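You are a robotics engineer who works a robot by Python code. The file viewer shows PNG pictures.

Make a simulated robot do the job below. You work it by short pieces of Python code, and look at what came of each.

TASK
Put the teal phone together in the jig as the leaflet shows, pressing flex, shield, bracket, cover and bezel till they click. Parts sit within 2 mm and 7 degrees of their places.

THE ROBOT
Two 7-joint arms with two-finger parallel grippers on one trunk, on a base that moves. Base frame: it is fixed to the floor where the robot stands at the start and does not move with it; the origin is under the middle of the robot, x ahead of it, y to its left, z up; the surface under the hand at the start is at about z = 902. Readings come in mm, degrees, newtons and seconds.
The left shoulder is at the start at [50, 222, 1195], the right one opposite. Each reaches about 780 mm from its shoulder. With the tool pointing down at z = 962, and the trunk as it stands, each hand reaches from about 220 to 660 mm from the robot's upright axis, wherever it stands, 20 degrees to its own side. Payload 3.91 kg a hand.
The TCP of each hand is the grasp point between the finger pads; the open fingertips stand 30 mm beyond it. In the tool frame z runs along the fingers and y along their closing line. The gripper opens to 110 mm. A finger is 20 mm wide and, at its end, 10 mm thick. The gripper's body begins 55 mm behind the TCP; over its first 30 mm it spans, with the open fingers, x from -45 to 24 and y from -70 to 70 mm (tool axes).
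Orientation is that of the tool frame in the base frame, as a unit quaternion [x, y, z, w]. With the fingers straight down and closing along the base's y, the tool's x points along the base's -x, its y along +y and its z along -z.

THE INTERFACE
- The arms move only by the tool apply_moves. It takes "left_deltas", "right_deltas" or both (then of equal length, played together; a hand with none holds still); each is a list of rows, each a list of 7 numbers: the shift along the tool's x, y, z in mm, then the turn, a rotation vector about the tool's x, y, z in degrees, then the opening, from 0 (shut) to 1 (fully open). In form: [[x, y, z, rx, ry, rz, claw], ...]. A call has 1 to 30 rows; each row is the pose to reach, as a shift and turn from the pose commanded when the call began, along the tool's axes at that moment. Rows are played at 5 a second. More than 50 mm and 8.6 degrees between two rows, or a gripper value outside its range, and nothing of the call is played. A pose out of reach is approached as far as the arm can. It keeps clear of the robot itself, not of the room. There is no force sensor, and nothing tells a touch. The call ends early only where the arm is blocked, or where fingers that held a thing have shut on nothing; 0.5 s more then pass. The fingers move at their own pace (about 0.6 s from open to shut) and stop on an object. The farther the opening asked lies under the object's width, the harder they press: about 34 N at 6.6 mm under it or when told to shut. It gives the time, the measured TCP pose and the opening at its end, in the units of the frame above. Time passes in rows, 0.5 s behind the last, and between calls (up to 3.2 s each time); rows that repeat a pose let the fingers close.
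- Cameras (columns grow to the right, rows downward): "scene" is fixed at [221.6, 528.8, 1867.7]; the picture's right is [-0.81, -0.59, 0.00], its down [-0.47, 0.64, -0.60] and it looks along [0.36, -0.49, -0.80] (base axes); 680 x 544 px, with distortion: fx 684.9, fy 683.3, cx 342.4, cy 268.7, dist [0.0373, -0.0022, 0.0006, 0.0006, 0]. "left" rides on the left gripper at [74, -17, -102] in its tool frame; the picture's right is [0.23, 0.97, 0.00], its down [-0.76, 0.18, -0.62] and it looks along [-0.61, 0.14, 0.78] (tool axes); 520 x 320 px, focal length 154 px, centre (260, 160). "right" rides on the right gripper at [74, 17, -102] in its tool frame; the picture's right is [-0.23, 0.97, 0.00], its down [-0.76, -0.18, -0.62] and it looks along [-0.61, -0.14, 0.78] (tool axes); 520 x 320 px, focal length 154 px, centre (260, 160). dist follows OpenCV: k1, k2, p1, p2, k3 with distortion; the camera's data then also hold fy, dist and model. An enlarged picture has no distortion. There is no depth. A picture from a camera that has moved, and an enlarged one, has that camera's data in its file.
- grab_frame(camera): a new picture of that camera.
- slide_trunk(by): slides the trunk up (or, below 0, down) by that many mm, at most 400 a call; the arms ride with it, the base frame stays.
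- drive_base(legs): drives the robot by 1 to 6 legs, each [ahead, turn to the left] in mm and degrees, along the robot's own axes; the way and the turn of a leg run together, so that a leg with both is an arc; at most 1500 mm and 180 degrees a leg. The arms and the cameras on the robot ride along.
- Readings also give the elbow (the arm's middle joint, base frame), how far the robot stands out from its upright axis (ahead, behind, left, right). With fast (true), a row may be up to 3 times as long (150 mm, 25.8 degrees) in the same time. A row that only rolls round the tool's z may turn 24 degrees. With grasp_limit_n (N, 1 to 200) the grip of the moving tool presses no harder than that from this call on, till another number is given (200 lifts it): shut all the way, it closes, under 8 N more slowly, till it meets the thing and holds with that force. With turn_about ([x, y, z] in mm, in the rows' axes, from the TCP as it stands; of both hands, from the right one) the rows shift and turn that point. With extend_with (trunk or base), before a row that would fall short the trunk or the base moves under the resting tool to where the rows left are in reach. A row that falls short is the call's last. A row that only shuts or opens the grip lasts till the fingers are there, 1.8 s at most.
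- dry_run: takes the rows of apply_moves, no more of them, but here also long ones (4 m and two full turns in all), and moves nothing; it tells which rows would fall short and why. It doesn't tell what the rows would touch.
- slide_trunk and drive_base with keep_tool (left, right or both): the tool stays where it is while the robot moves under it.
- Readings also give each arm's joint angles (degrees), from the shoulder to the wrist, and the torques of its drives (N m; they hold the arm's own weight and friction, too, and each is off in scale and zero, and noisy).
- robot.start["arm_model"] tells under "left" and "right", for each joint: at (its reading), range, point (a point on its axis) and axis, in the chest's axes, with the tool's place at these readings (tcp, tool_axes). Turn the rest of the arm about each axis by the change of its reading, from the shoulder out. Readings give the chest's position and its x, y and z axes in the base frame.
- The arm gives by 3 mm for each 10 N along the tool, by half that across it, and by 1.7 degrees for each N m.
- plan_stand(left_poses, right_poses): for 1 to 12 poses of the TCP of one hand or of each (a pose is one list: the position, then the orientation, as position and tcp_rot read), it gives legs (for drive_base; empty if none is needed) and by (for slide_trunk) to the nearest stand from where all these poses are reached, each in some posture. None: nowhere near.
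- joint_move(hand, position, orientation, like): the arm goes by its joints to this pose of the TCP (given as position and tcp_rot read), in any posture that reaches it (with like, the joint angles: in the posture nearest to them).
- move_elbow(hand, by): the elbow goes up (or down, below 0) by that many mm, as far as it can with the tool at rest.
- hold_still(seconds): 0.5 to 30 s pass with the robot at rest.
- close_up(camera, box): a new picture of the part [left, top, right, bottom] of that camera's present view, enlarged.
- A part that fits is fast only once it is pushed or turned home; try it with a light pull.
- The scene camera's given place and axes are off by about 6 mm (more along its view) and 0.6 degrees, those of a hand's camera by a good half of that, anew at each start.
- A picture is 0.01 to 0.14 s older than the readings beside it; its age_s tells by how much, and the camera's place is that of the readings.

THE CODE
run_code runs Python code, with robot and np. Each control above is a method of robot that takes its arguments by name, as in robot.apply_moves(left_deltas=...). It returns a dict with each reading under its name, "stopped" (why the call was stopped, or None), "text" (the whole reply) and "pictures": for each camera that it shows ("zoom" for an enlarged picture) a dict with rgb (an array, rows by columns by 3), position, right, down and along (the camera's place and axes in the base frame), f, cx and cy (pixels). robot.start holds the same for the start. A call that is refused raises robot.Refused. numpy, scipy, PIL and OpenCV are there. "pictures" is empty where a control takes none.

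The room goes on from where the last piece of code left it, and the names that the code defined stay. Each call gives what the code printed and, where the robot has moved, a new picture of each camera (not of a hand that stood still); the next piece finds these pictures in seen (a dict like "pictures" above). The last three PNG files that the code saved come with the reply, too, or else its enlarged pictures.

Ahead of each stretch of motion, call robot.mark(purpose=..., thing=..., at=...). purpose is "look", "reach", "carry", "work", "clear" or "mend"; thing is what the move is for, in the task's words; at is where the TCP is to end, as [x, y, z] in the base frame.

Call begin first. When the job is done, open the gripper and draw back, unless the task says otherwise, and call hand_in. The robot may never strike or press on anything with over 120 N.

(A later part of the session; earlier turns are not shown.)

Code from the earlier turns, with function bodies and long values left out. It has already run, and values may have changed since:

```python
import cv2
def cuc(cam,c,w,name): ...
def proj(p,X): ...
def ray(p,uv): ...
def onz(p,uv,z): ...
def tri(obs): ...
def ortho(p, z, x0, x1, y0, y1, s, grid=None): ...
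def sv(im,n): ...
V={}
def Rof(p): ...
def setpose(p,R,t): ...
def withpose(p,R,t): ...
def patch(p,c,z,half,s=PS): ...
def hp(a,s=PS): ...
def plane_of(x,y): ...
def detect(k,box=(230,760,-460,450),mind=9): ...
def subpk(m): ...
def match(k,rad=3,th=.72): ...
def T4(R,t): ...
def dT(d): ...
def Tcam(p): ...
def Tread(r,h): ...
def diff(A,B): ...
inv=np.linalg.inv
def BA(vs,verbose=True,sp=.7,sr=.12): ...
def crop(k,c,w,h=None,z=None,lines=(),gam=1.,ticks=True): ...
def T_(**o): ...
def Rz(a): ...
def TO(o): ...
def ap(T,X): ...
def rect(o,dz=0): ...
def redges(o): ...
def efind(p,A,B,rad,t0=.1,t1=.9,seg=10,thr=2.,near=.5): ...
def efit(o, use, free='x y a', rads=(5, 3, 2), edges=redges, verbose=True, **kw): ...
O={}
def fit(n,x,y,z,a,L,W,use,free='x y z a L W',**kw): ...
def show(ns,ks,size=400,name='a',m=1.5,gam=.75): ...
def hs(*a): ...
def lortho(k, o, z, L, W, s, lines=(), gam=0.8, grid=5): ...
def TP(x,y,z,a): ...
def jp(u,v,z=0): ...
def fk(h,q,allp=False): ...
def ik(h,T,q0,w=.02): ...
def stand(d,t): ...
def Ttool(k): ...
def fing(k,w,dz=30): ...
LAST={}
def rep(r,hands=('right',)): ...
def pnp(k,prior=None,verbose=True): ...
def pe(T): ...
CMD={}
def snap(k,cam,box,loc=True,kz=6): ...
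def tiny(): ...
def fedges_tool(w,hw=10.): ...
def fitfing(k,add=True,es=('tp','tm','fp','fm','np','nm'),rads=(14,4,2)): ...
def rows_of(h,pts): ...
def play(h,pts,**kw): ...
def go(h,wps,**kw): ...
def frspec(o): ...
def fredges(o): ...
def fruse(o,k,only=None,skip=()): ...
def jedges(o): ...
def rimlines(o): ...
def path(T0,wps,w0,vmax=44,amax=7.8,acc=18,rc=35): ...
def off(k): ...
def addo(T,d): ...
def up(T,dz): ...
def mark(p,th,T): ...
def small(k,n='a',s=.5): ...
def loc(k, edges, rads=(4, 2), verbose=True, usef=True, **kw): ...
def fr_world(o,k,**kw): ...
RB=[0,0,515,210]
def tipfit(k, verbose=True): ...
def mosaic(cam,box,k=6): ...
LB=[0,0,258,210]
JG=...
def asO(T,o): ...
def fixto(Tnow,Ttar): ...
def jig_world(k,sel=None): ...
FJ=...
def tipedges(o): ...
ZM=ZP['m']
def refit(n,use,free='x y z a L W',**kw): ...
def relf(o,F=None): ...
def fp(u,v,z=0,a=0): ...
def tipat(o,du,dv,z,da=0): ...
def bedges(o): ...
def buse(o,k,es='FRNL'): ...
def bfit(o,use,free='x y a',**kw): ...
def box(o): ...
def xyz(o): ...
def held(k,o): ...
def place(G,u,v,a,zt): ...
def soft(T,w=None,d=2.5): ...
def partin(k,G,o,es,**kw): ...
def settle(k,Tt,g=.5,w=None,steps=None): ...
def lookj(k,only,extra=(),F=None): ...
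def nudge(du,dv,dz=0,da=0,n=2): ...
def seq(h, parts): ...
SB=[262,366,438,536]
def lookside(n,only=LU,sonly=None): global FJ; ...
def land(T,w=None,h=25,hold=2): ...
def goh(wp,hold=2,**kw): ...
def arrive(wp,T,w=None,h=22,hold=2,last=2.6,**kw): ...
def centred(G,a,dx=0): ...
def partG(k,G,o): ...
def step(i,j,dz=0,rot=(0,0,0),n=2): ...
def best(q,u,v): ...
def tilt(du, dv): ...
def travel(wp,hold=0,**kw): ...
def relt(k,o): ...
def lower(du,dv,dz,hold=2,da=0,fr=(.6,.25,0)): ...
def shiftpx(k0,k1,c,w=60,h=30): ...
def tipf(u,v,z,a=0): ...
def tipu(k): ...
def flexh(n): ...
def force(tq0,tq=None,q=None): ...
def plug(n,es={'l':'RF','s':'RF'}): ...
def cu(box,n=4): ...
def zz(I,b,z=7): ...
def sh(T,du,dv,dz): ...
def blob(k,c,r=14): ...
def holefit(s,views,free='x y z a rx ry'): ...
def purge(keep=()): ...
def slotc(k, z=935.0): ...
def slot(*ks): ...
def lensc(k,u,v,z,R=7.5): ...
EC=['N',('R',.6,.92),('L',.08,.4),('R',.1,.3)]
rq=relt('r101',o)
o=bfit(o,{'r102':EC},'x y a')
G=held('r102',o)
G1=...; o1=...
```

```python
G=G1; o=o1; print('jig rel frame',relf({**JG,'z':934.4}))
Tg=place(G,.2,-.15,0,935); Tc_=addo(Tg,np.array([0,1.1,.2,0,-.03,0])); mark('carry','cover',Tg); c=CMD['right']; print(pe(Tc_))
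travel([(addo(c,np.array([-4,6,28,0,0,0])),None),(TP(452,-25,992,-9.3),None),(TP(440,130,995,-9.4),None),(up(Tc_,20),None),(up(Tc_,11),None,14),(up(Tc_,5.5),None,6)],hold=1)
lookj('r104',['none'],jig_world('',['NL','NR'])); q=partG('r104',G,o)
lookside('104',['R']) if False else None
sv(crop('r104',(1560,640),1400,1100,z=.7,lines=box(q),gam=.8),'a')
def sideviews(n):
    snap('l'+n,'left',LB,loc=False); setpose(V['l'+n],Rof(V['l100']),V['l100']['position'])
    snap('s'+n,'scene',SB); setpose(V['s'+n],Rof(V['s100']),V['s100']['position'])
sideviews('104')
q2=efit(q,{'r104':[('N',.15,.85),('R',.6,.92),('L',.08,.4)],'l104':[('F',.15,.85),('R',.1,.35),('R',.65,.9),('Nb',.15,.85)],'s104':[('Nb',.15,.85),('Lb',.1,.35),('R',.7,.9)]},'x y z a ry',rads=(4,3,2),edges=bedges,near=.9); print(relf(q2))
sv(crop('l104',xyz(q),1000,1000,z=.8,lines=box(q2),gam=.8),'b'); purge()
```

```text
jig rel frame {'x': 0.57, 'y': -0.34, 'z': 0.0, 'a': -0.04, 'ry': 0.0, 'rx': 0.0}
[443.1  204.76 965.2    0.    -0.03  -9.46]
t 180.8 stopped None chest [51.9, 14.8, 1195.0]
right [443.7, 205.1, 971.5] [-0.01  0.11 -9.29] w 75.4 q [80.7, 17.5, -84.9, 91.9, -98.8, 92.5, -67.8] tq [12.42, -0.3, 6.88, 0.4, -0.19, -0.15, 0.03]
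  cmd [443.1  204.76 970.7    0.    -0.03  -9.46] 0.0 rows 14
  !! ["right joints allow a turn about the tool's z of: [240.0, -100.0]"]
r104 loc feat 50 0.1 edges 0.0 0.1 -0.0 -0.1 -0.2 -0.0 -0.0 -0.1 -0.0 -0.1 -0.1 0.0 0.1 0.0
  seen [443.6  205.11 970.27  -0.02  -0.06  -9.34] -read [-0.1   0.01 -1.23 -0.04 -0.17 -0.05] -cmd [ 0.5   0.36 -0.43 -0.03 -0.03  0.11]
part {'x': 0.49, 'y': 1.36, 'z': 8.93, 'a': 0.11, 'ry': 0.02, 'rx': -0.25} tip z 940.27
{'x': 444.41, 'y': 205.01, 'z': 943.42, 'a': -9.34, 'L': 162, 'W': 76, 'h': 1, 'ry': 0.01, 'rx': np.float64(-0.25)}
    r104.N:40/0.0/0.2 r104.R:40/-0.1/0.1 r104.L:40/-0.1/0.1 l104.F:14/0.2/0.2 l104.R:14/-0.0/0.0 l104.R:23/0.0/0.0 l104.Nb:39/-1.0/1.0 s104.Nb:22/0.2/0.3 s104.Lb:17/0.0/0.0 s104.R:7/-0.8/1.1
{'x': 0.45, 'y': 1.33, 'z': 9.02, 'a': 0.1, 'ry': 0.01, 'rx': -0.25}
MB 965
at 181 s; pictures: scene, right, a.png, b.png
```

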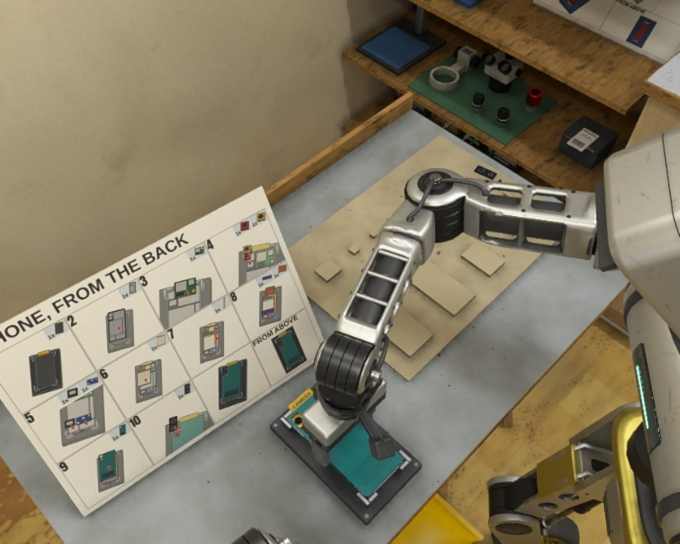

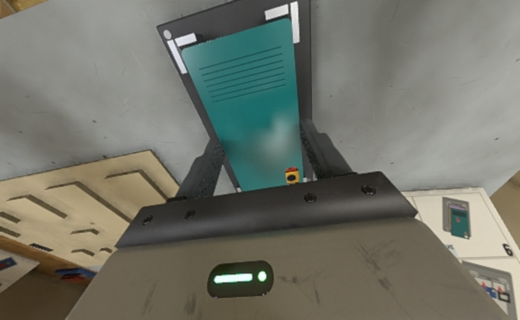

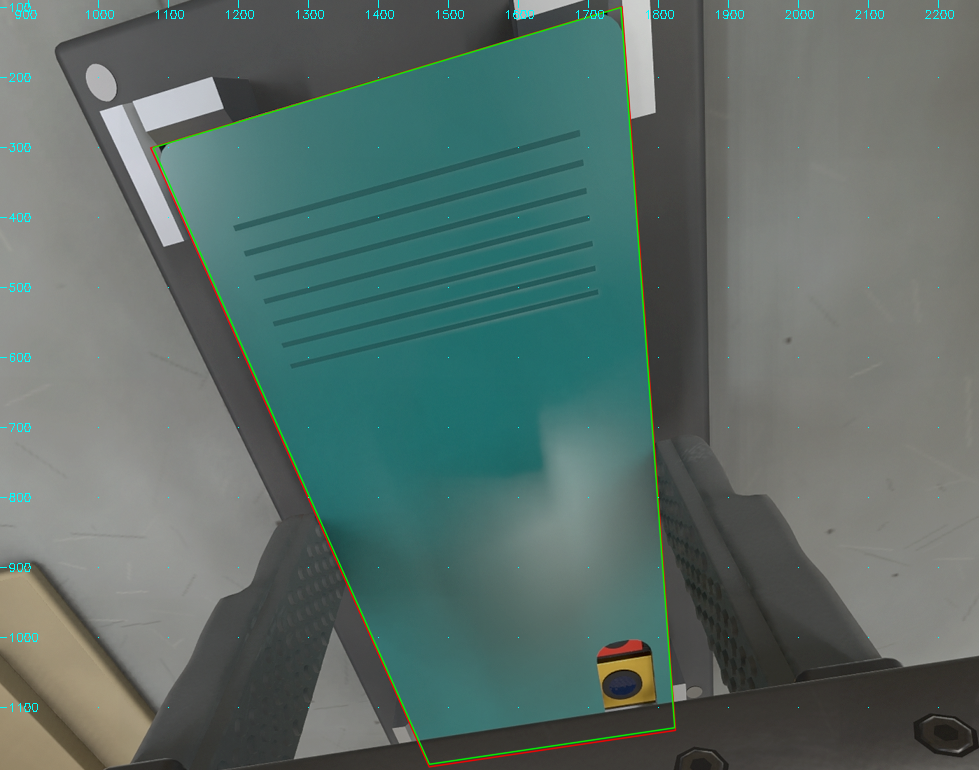

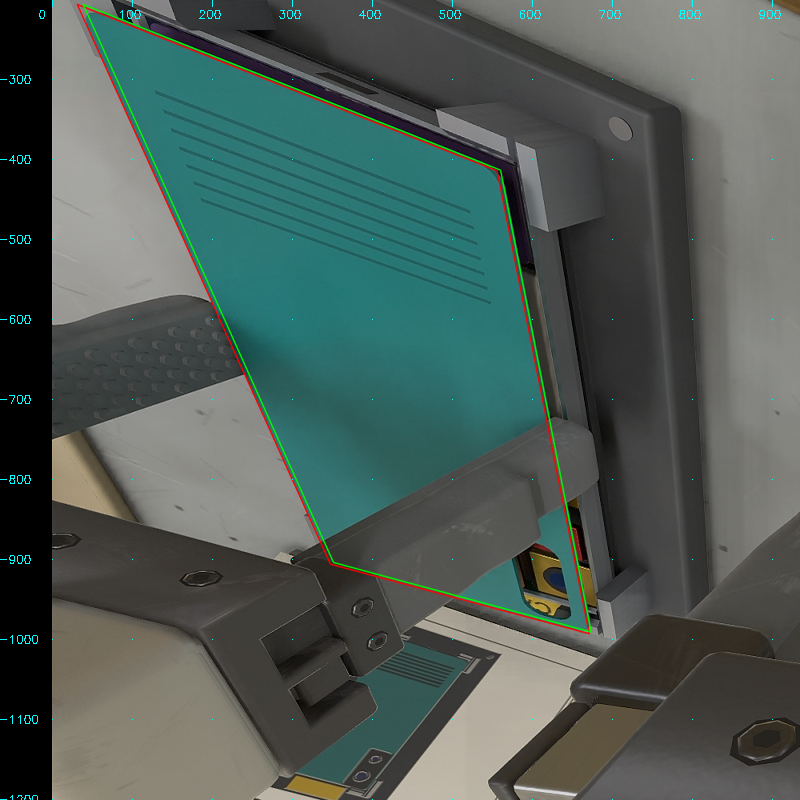

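```python
lower(0,-.7,-4.3)
lookj('r105',['none'],jig_world('',['NL','NR'])); q=partG('r105',G,o); best(q,.3,-.15); tiny(); purge()
```

```text
t 181.9 stopped None chest [51.9, 14.8, 1195.0]
right [443.1, 204.7, 965.9] [-0.01  0.11 -9.29] w 75.4 q [80.3, 17.8, -85.2, 92.4, -99.2, 92.1, -67.6] tq [12.97, 0.22, 7.2, 0.55, -0.07, -0.03, 0.0]
  cmd [442.99 204.06 966.4    0.    -0.03  -9.46] 0.0 rows 5
  !! ["right joints allow a turn about the tool's z of: [250.0, -100.0]"]
r105 loc feat 50 0.1 edges 0.1 0.0 -0.1 -0.1 -0.2 0.0 -0.0 -0.1 -0.0 -0.1 -0.2 -0.1 0.1 0.0
  seen [442.55 203.43 966.07   0.01  -0.04  -9.32] -read [-0.55 -1.27  0.17 -0.01 -0.16 -0.03] -cmd [-0.44 -0.64 -0.33 -0.   -0.01  0.13]
part {'x': -0.29, 'y': -0.46, 'z': 4.72, 'a': 0.13, 'ry': 0.04, 'rx': -0.23} tip z 936.07
best steps [(0.31, 1, 0, [0.49, 0.16]), (0.59, 0, 0, [-0.29, -0.46]), (0.82, 1, -1, [1.12, -0.62])]
MB 976
at 182 s; pictures: scene, right, z.png
```

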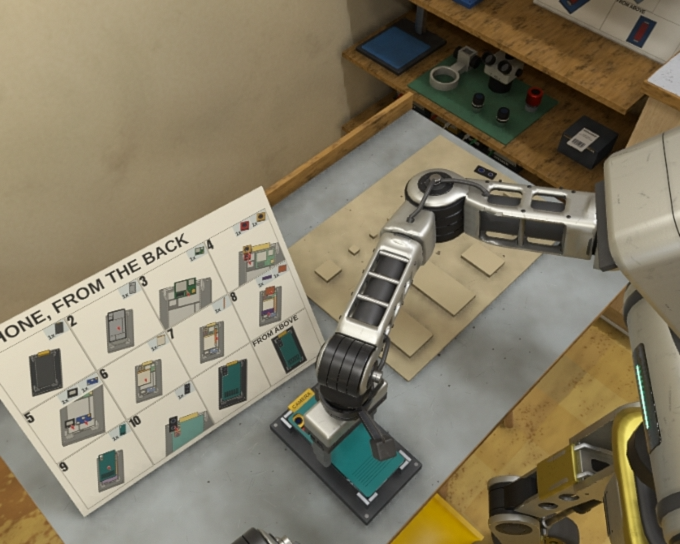

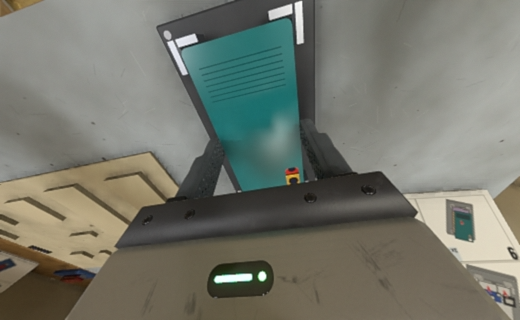

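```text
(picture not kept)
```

```python
step(.8,0,-1.6,n=2)
lookj('r106',['none'],jig_world('',['NL','NR'])); q=partG('r106',G,o); rq=relf(q)
def covfit(n,q,r=True,l=None,s=None):
    u={'l'+n:l or [('F',.15,.85),('R',.1,.35),('R',.65,.9)],'s'+n:s or [('Nb',.15,.85),('Lb',.1,.35),('R',.7,.9)]}
    if r: u['r'+n]=[('N',.15,.85),('R',.6,.92),('L',.08,.4)]
    q2=efit(q,u,'x y z a ry rx',rads=(5,3,2),edges=bedges,near=.9); print(relf(q2)); return q2
if abs(rq['x']-.4)<.75 and abs(rq['y']+.2)<.75:
    play('right',[(CMD['right'],82)])
    lookj('r107',['none'],jig_world('',['NL','NR'])); tipu('r107'); sideviews('107')
    q2=covfit('107',asO(fp(0,0,936.7),o))
    sv(crop('r107',(1560,640),1400,1100,z=.7,lines=box(q2),gam=.8),'a'); sv(crop('l107',xyz(q),1000,1000,z=.8,lines=box(q2),gam=.8),'b')
else: best(q,.3,-.15); tiny()
purge()
```

```text
t 182.4 stopped None chest [51.9, 14.9, 1195.0]
right [443.1, 204.1, 965.3] [-0.01  0.11 -9.29] w 75.4 q [80.2, 17.8, -85.3, 92.3, -99.3, 92.0, -67.6] tq [12.54, 0.07, 6.97, 0.52, -0.05, -0.03, 0.01]
  cmd [443.69 204.45 964.8    0.    -0.03  -9.46] 0.0 rows 2
  !! ["right joints allow a turn about the tool's z of: [250.0, -100.0]"]
r106 loc feat 45 0.1 edges 0.0 0.1 -0.0 -0.1 -0.3 0.0 -0.0 -0.1 -0.0 -0.2 -0.2 -0.0 0.1 0.0
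  seen [442.69 203.5  965.02   0.02  -0.05  -9.33] -read [-0.41 -0.6  -0.28  0.   -0.17 -0.04] -cmd [-1.   -0.96  0.22  0.01 -0.02  0.12]
part {'x': -0.16, 'y': -0.36, 'z': 3.67, 'a': 0.12, 'ry': 0.03, 'rx': -0.21} tip z 935.02
t 183.0 stopped None chest [51.9, 14.8, 1195.0]
right [443.1, 204.1, 965.2] [-0.01  0.11 -9.29] w 82.3 q [80.2, 17.8, -85.3, 92.3, -99.3, 92.0, -67.6] tq [12.76, 0.05, 7.06, 0.58, -0.08, -0.05, 0.0]
  cmd [443.69 204.45 964.8    0.    -0.03  -9.46] 82 rows 1
  !! ["right joints allow a turn about the tool's z of: [250.0, -100.0]"]
r107 loc feat 49 0.12 edges 0.0 0.1 -0.1 -0.2 -0.3 0.0 -0.0 -0.0 -0.1 -0.2 -0.1 -0.1 0.1 0.0
  seen [442.66 203.44 964.95   0.02  -0.05  -9.34] -read [-0.44 -0.66 -0.25 -0.   -0.17 -0.05] -cmd [-1.03 -1.02  0.15  0.01 -0.02  0.12]
tips {'x': -1.0, 'y': -0.5, 'z': 0.55, 'a': 0.1, 'ry': -0.05, 'rx': 0.02} z 934.95
{'x': 443.84, 'y': 203.68, 'z': 936.73, 'a': -9.4, 'L': 162, 'W': 76, 'h': 1, 'ry': -0.01, 'rx': -0.15}
    l107.F:13/0.0/0.1 l107.R:14/0.0/0.0 l107.R:23/0.1/0.1 s107.Nb:22/-1.8/1.8 s107.Lb:17/-2.2/2.2 s107.R:5/1.0/1.0 r107.N:40/-0.0/0.0 r107.R:40/-0.1/0.1 r107.L:40/-0.0/0.0
{'x': 0.1, 'y': -0.08, 'z': 2.33, 'a': 0.04, 'ry': -0.01, 'rx': -0.15}
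MB 1009
at 183 s; pictures: scene, right, a.png, b.png
```

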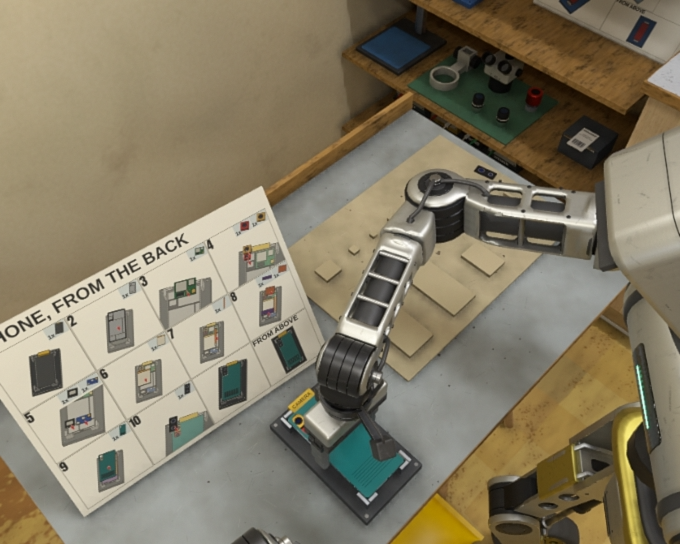

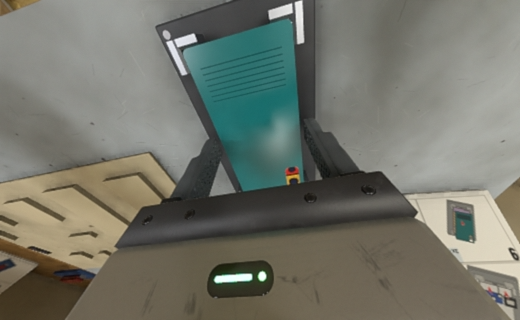

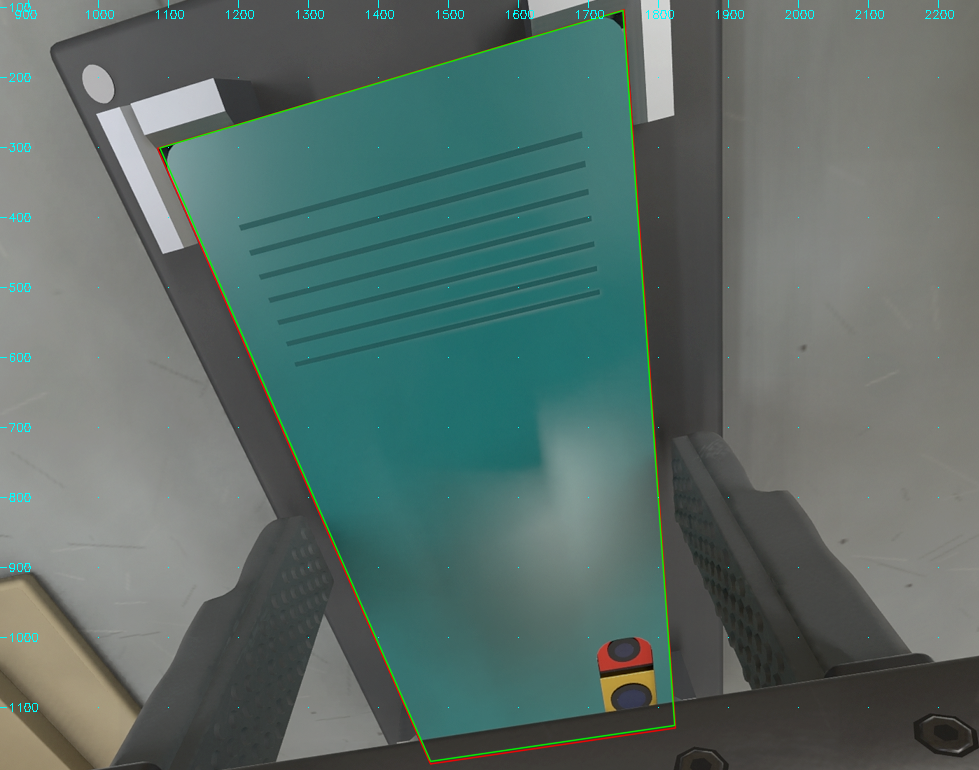

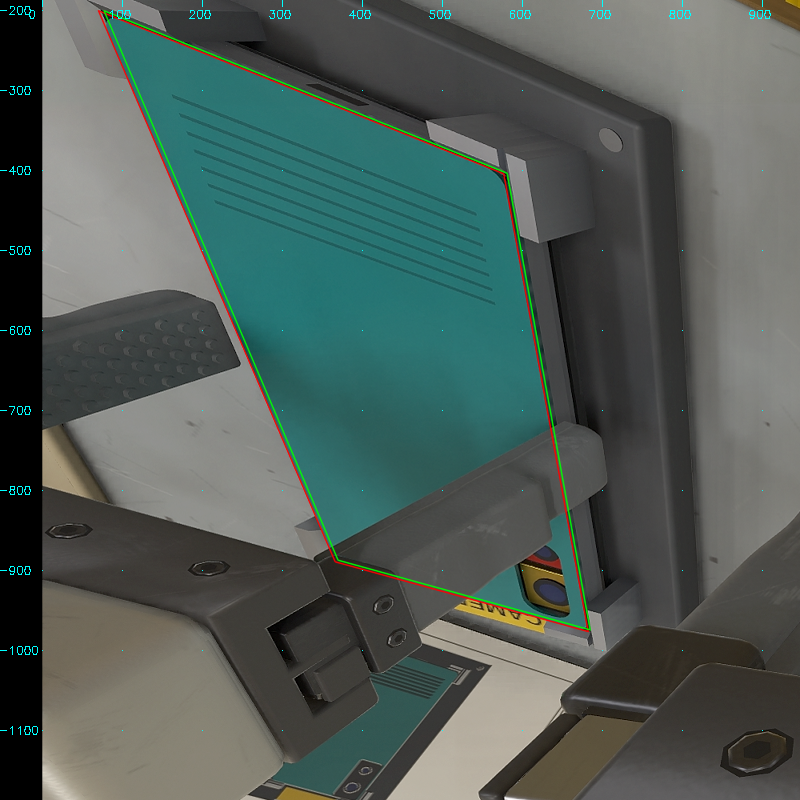

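```python
c=CMD['right']; C107=c; CV107=q2; mark('work','cover',tipf(0,0,935.4)); tq0=LAST['right_joint torques']
play('right',[(up(c,3),82),(up(c,6),82),(up(c,7),44),(up(c,7),44)],grasp_limit_n=20)
assert abs(LAST['right_gripper_width']-44)<3
play('right',[(up(c,d),44) for d in (4,2,-.5,-4,-8,-11,-13.5)])
force(tq0)
lookj('r108',['none'],jig_world('',['NL','NR'])); tipu('r108'); sideviews('108')
q3=covfit('108',asO(fp(0,0,935.5),o),l=[('R',.7,.9),('F',.1,.25)],s=[('R',.7,.85)])
sv(crop('r108',(1560,640),1400,1100,z=.7,lines=box(q3),gam=.8),'a'); sv(crop('l108',xyz(q),1000,1000,z=.8,lines=box(q3),gam=.8),'b'); purge()
```

```text
t 184.3 stopped None chest [51.9, 14.8, 1195.0]
right [443.8, 203.6, 971.8] [-0.01  0.11 -9.29] w 58.7 q [80.8, 17.9, -84.8, 92.4, -98.7, 92.6, -67.6] tq [13.29, -0.16, 7.12, 0.51, 0.01, 0.03, -0.03]
  cmd [443.69 204.45 971.8    0.    -0.03  -9.46] 44 rows 4
  !! ["right joints allow a turn about the tool's z of: [240.0, -100.0]"]
Traceback (most recent call last):
  File "code158", line 3, in <module>
    assert abs(LAST['right_gripper_width']-44)<3
           ^^^^^^^^^^^^^^^^^^^^^^^^^^^^^^^^^^^^^
AssertionError
at 184 s; pictures: scene, right
```

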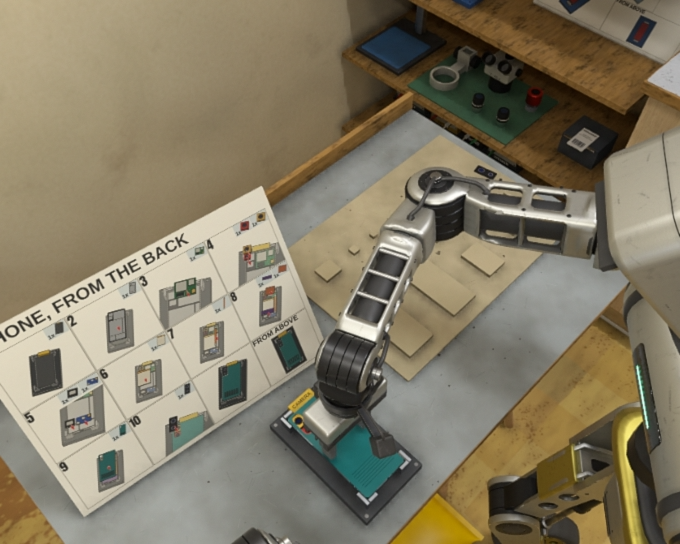

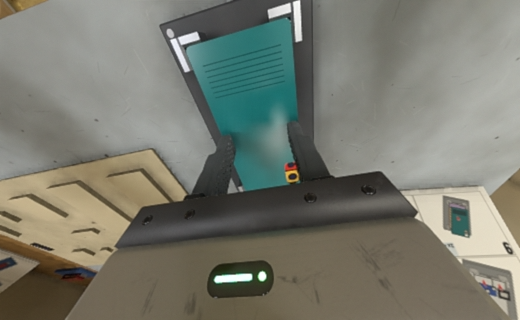

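```python
c=C107
play('right',[(up(c,d),44) for d in (6,5,3.8,2,-.5,-4,-8,-11,-13.5)],grasp_limit_n=200)
force(tq0)
lookj('r108',['none'],jig_world('',['NL','NR'])); tipu('r108'); sideviews('108')
q3=covfit('108',asO(fp(0,0,935.5),o),l=[('R',.7,.9),('F',.1,.25)],s=[('R',.7,.85)])
sv(crop('r108',(1560,640),1400,1100,z=.7,lines=box(q3),gam=.8),'a'); sv(crop('l108',xyz(q),1000,1000,z=.8,lines=box(q3),gam=.8),'b'); purge()
```

```text
t 186.6 stopped None chest [49.5, 11.6, 1195.1]
right [444.0, 204.9, 965.8] [ 0.25 -0.21 -9.4 ] w 43.9 q [80.1, 17.8, -85.4, 91.8, -99.5, 91.8, -67.9] tq [3.42, 0.0, -1.93, -0.13, -0.42, -1.3, 0.05]
  cmd [443.69 204.45 951.3    0.    -0.03  -9.46] 44 rows 9
  !! ["right joints allow a turn about the tool's z of: [250.0, -100.0]"]
force on part (N, base axes) [ -0.    3.2 -27.6]
r108 loc feat 59 0.13 edges 0.0 0.1 -0.0 -0.2 -0.2 0.0 0.0 -0.1 -0.1 -0.2 -0.1 0.0 0.1 0.0
  seen [443.73 203.31 965.11   0.15  -0.24  -9.38] -read [-0.27 -1.59 -0.69 -0.1  -0.01  0.03] -cmd [ 0.04 -1.15 13.81  0.11 -0.23  0.08]
tips {'x': 0.17, 'y': -0.39, 'z': 0.71, 'a': 0.06, 'ry': -0.24, 'rx': 0.15} z 935.11
{'x': 443.86, 'y': 203.78, 'z': 935.75, 'a': -9.45, 'L': 162, 'W': 76, 'h': 1, 'ry': -0.06, 'rx': 0.99}
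    l108.R:3/-0.1/2.1 l108.F:4/0.4/0.8 s108.R:4/-0.3/1.2 r108.N:40/-0.0/0.1 r108.R:40/0.0/0.0 r108.L:40/0.0/0.0
{'x': 0.1, 'y': 0.03, 'z': 1.35, 'a': -0.01, 'ry': -0.06, 'rx': 0.99}
MB 1029
at 187 s; pictures: scene, right, a.png, b.png
```

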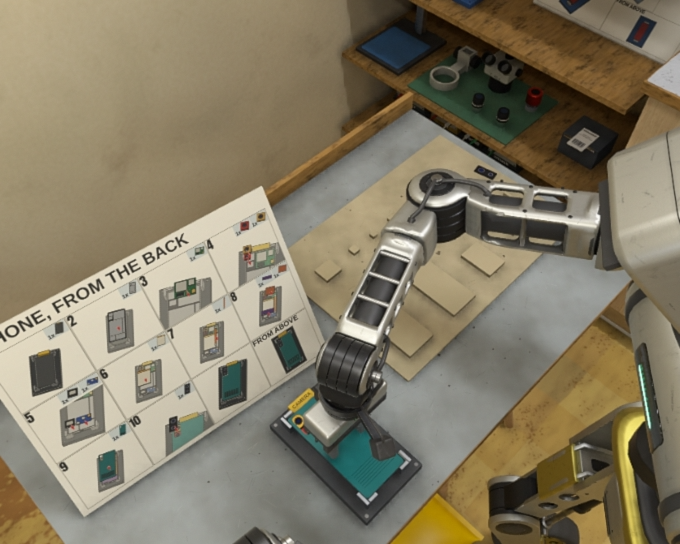

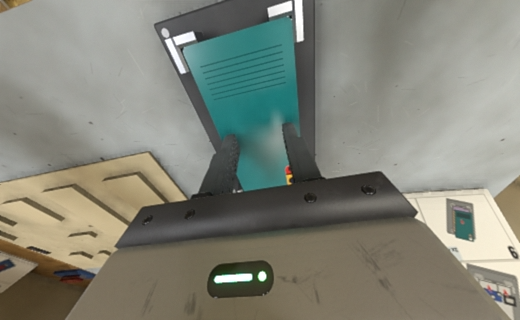

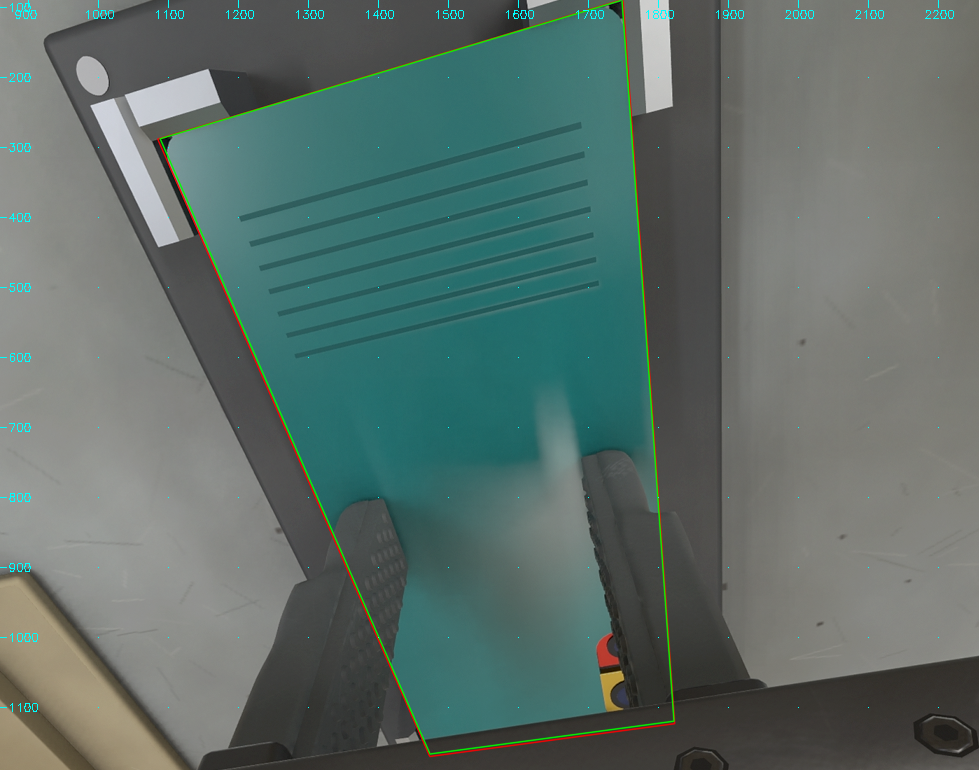

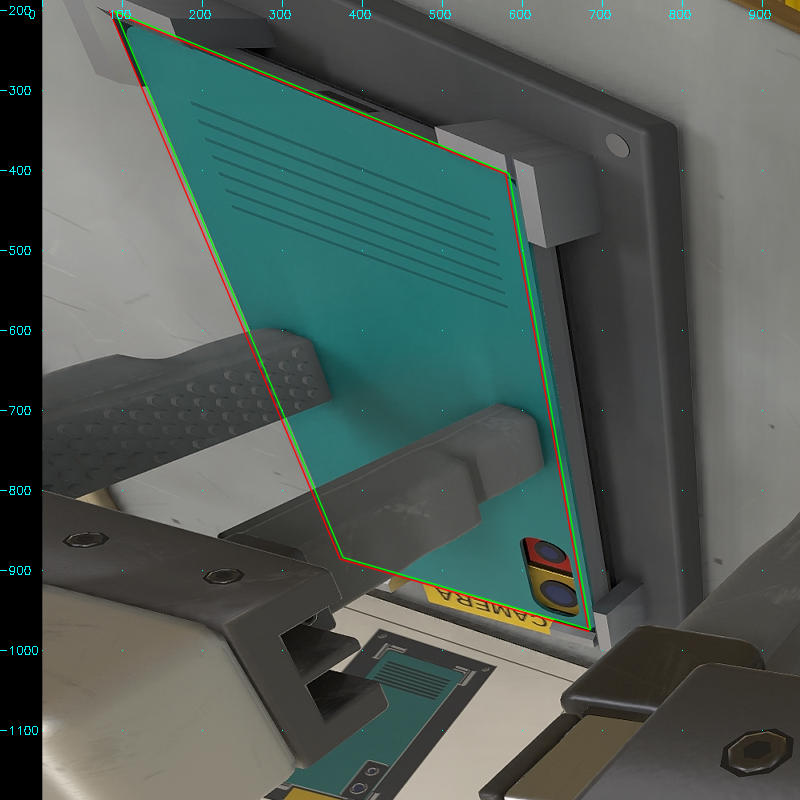

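```python
b={**O['bez'],'h':2.4}
ims=[crop(k,xyz(b),380,380,z=1.8,lines=box(b),gam=.7) for k in ('r78','r91')]
sv(hs(*ims),'a')
ims=[lortho(k,b,910.3,(-28,28),(-16,16),12,gam=.6) for k in ('r78','r79','r90','r91')]
sv(hs(*ims),'b')
```

```text
at 187 s; pictures: a.png, b.png
```

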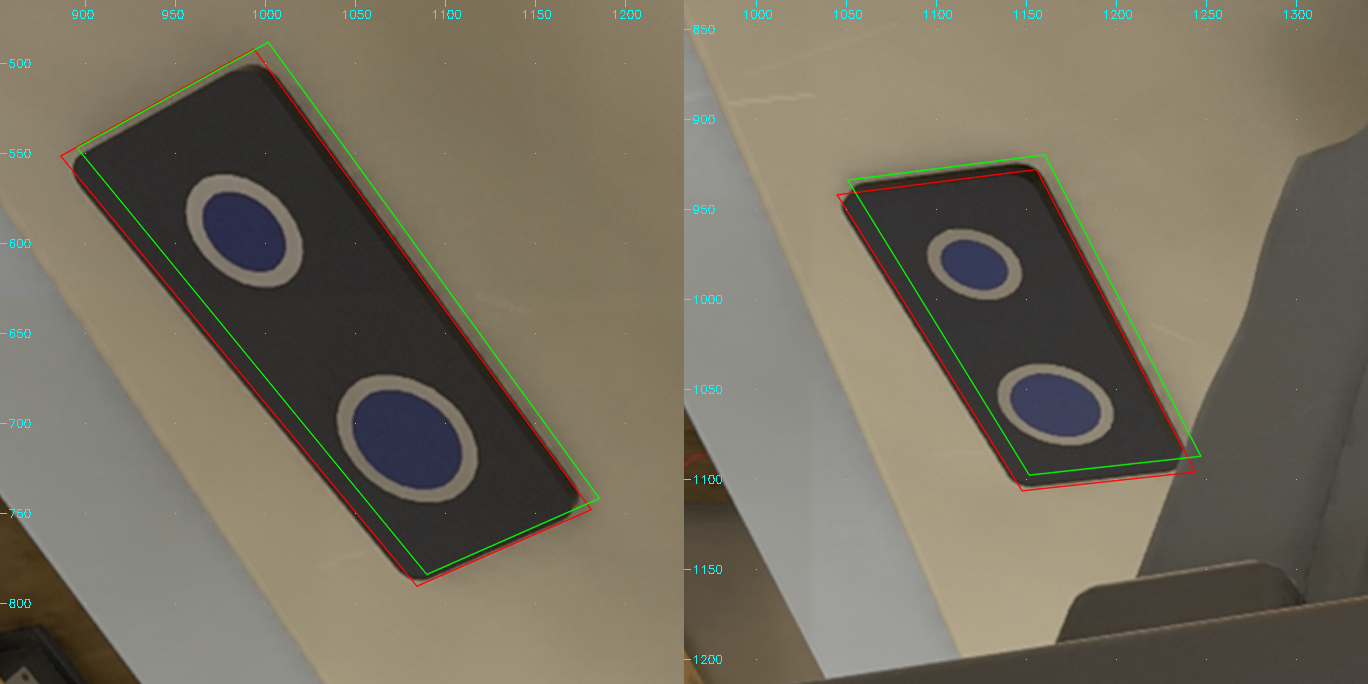

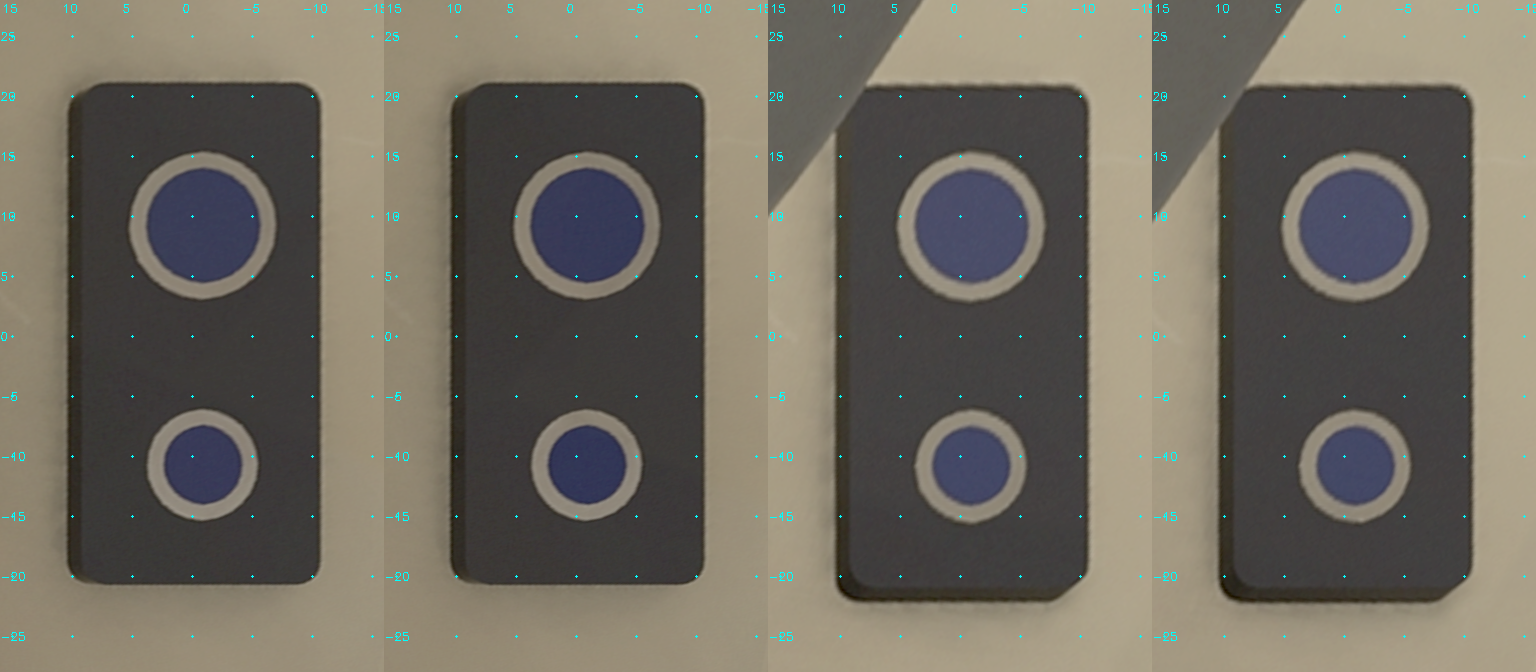

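```python
b={**b,'y':b['y']-.7,'W':20,'L':42,'h':2,'z':909.9}
b=bfit(b,{'r78':'FRNL','r79':'FRNL','r90':[('F',.3,.85),'R','N',('L',.1,.75)],'r91':[('F',.3,.85),'R','N',('L',.1,.75)]},'x y z a L W h',rads=(4,3,2))
def lensb(k,o,du,R=7):
    s=10; im=lortho(k,o,o['z'],(du-R,du+R),(-R,R),s,gam=1.,grid=1000).astype(float); g=cv2.GaussianBlur(im[...,2]-im[...,0],(0,0),1.5)
    c=int(R*s); hi=np.median(g[c-12:c+12,c-12:c+12]); m=(g>hi*.4).astype(np.uint8); n,lab=cv2.connectedComponents(m); m=lab==lab[c+5,c+5]; Y,X=np.nonzero(m)
    return proj(V[k],ap(TO({**o,'rx':0,'ry':0}),[du+R-(Y.mean()+.5)/s,R-(X.mean()+.5)/s,0]))
for du in (9,-11):
    X=T_(**{k:lensb(k,b,du) for k in ('r78','r79','r90','r91')}); print(np.round(ap(inv(TO(b)),X),2))
O['bez']=b
PA=cu([262,324,316,378]); sv(np.clip(PA*1.6,0,255).astype(np.uint8),'a')
PB=cu([150,395,225,470]); sv(np.clip(PB*1.3,0,255).astype(np.uint8),'b')
```

```text
{'x': 545.15, 'y': -414.13, 'z': 910.02, 'a': 0.89, 'L': 41.98, 'W': 19.96, 'h': 2.09}
    r78.F:7/-0.0/0.0 r78.R:23/0.1/0.1 r78.N:9/0.0/0.1 r78.Lb:23/-0.0/0.0 r79.F:8/0.0/0.0 r79.R:23/0.0/0.0 r79.N:9/0.0/0.1 r79.Lb:24/-0.0/0.0 r90.F:5/0.0/0.0 r90.R:14/-0.0/0.0 r90.Nb:7/-0.0/0.0 r90.Lb:12/0.1/0.1 r91.F:5/0.0/0.0 r91.R:14/-0.1/0.1 r91.Nb:8/-0.0/0.0 r91.Lb:12/0.2/0.2
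[ 554.15 -414.06  910.19] [0.02 0.01 0.01 0.02]
[ 9.   -0.07  0.17]
[ 534.18 -414.34  910.19] [0.03 0.02 0.02 0.03]
[-10.97  -0.05   0.17]
at 187 s; pictures: a.png, b.png
```

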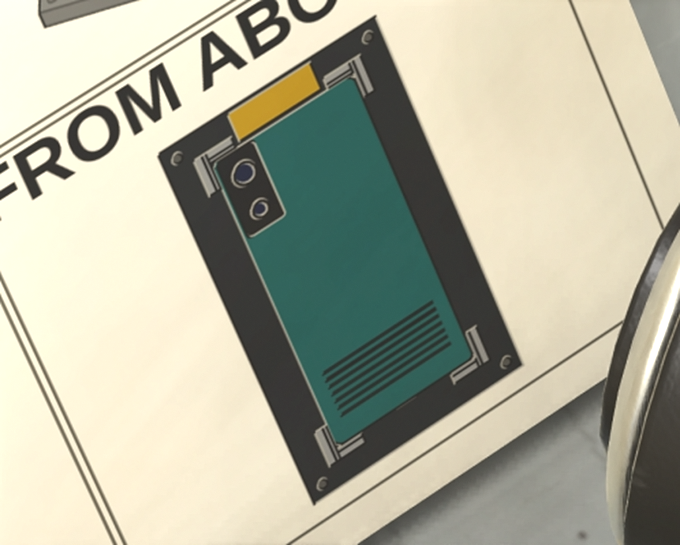

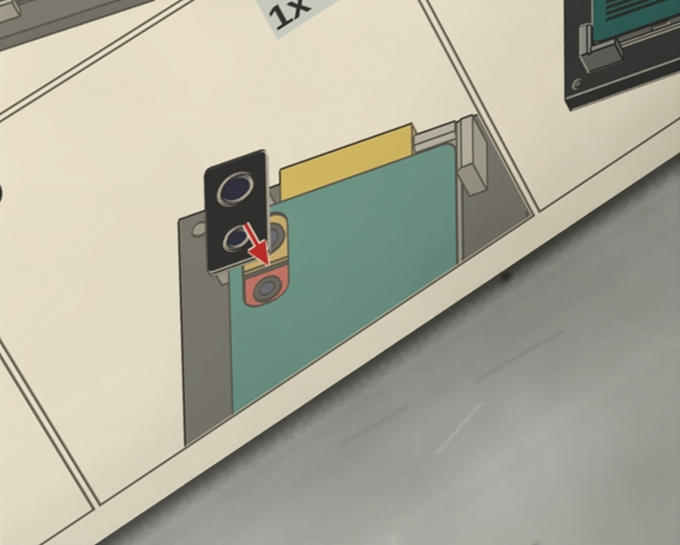

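```python
src=np.float32([[194,159],[359,55],[489,362],[329,467]]); s=5
dst=np.float32([[(55-v)*s,(100-u)*s] for u,v in ((87.5,44.5),(87.5,-44.5),(-87.5,-44.5),(-87.5,44.5))])
im=np.clip(cv2.warpPerspective(PA,cv2.getPerspectiveTransform(src,dst),(110*s,200*s),flags=cv2.INTER_CUBIC)*1.8,0,255).astype(np.uint8)
P_=lambda u,v:(int(round((55-v)*s)),int(round((100-u)*s)))
im2=im.copy()
cv2.rectangle(im2,P_(81,38),P_(-81,-38),(255,0,0),1); cv2.rectangle(im2,P_(81,36),P_(39,16),(255,255,0),1)
for u in (69,49): cv2.circle(im2,P_(u,26),2,(255,255,0),-1)
sv(hs(im,im2,lortho('r107',FJ,936.7,(-100,100),(-55,55),5)),'a')
```

```text
at 187 s; pictures: a.png
```

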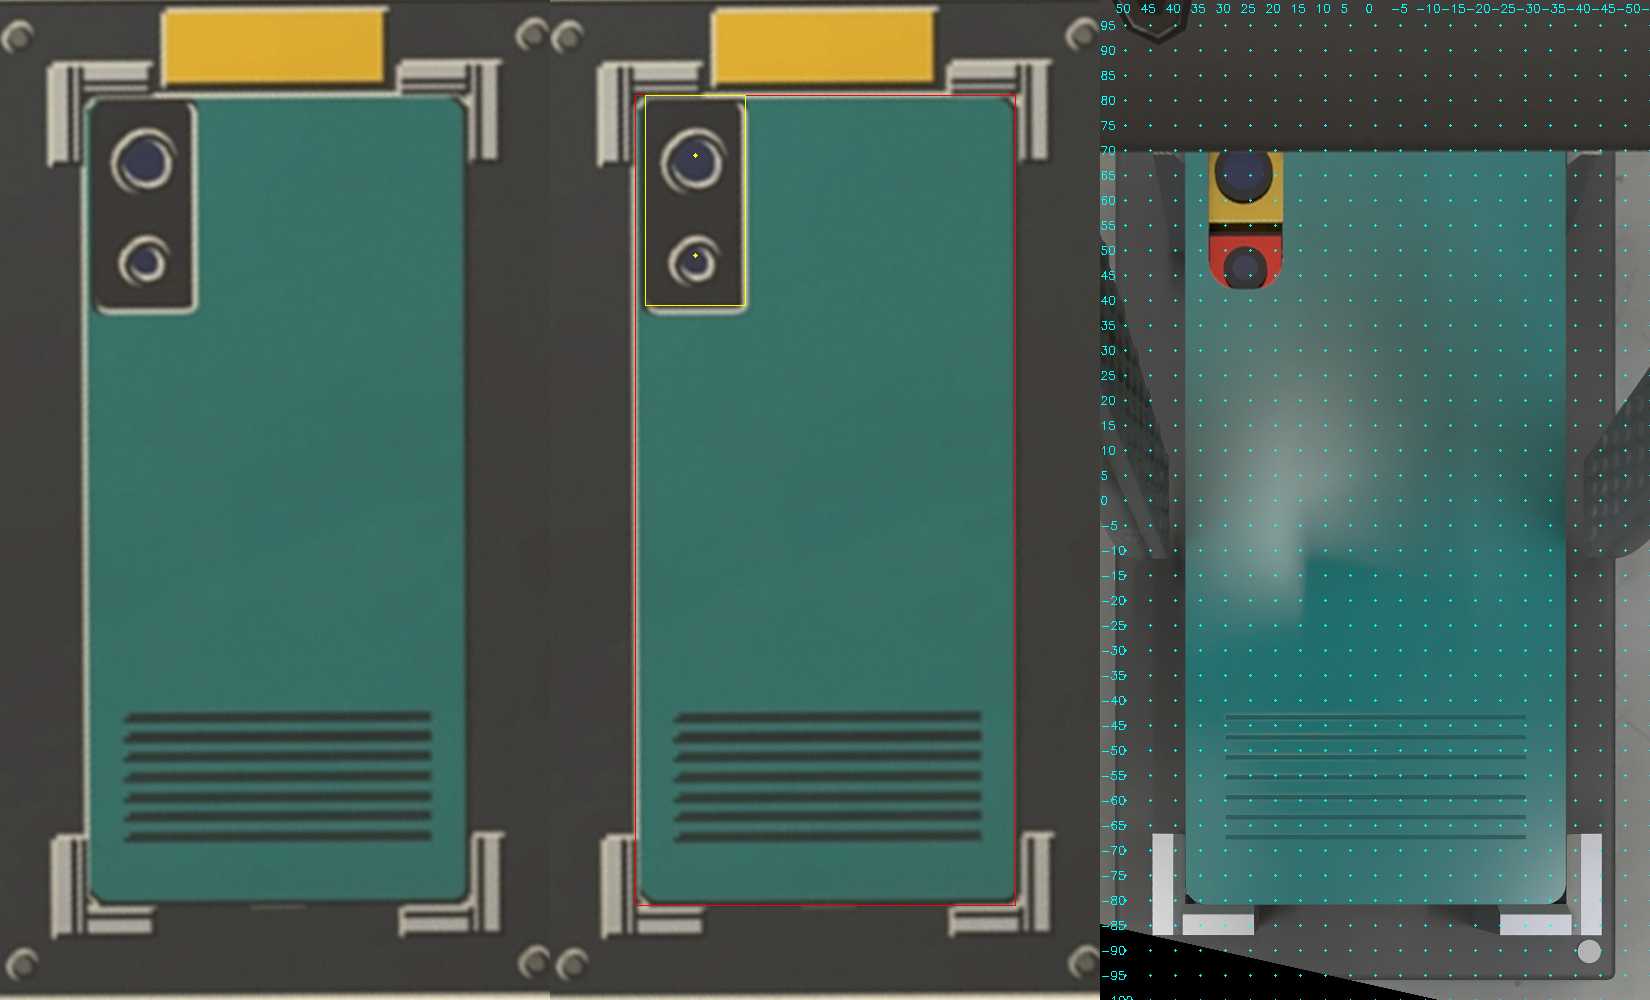

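```python
CVo=o
o=O['bez']; Tg=tipat(o,-4,0,ZM+.4); Tc_=addo(Tg,np.array([.3,1.2,.2,0,-.1,0])); w=32
c=CMD['right']
pts=[(up(c,d),44) for d in (6.5,12,16)]+path(up(c,16),[(up(c,32),44),(TP(462,110,998,-9),42),(TP(520,-230,988,-2),w),(up(Tc_,32),w),(up(Tc_,14),w,16),(up(Tc_,7),w,7)],44); pts+=[pts[-1]]
t=robot.dry_run(right_deltas=rows_of('right',pts))['text']; print(t[:400]); assert t.startswith('every row')
mark('reach','bezel',Tg)
play('right',pts)
snap('r109','right',RB)
o=bfit(O['bez'],{'r109':['N',('R',.1,.9),('L',.08,.4),'F']},'x y a'); relt('r109',o)
sv(crop('r109',xyz(o),700,500,z=1.3,lines=box(o),gam=.8),'a')
def sideviews(n):
    snap('l'+n,'left',LB,loc=False); match('l'+n,rad=5); pnp('l'+n,verbose=False); match('l'+n,rad=1.6); loc('l'+n,jig_world('',['NL','NR','FL','FR']),near=.9,verbose=False)
    snap('s'+n,'scene',SB); setpose(V['s'+n],Rof(V['s100']),V['s100']['position'])
sideviews('109')
q3=efit(asO(fp(0,0,935.5),CVo),{'l109':[('F',.2,.8),('R',.12,.88)],'s109':[('F',.2,.8),('R',.12,.88)]},'x y z a ry',rads=(4,3,2),edges=bedges,near=.9); print(relf(q3))
sv(hs(lortho('s109',FJ,935.5,(-90,90),(-48,48),5,lines=[rect(q3)]),lortho('l109',FJ,935.5,(-90,90),(-48,48),5,lines=[rect(q3)])),'b'); purge()
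```

```text
every row is in reach
t 191.6 stopped None chest [51.2, 13.9, 1197.4]
right [540.5, -411.7, 944.1] [0.   0.   1.03] w 33.7 q [74.7, 111.4, -92.6, 94.5, -85.6, 72.6, -169.5] tq [1.03, 2.32, 6.9, -0.29, -0.19, -0.08, 0.05]
  cmd [ 541.45 -412.99  945.47   -0.     -0.1     0.89] 32.0 rows 23
  !! ["right joints allow a turn about the tool's z of: [340.0, 0.0]"]
r109 pnp n 43 med 0.17 inl 42
  seen [ 541.47 -412.82  945.08    0.01   -0.18    0.95] -read [ 0.97 -1.12  0.98  0.01 -0.18 -0.08] -cmd [ 0.03  0.18 -0.39  0.01 -0.08  0.06]
{'x': 545.13, 'y': -414.22, 'z': 910.02, 'a': 0.98, 'L': 41.98, 'W': 19.96, 'h': 2.09}
    r109.Nb:9/-0.1/0.1 r109.R:17/0.1/0.1 r109.Lb:7/0.4/0.4 r109.F:8/-0.2/0.2
tip rel part (z over mat) {'x': -3.54, 'y': 1.47, 'z': 7.21, 'a': -0.04, 'ry': -0.18, 'rx': 0.01}
{'x': 443.83, 'y': 203.83, 'z': 935.46, 'a': -9.42, 'L': 162, 'W': 76, 'h': 1, 'ry': -0.01, 'rx': np.float64(0.0)}
    l109.F:19/0.1/0.2 l109.R:40/-0.0/0.0 s109.F:18/-0.0/0.0 s109.R:40/0.0/0.1
{'x': 0.06, 'y': 0.07, 'z': 1.06, 'a': 0.02, 'ry': -0.01, 'rx': 0.0}
MB 1050
at 192 s; pictures: scene, right, a.png, b.png
```

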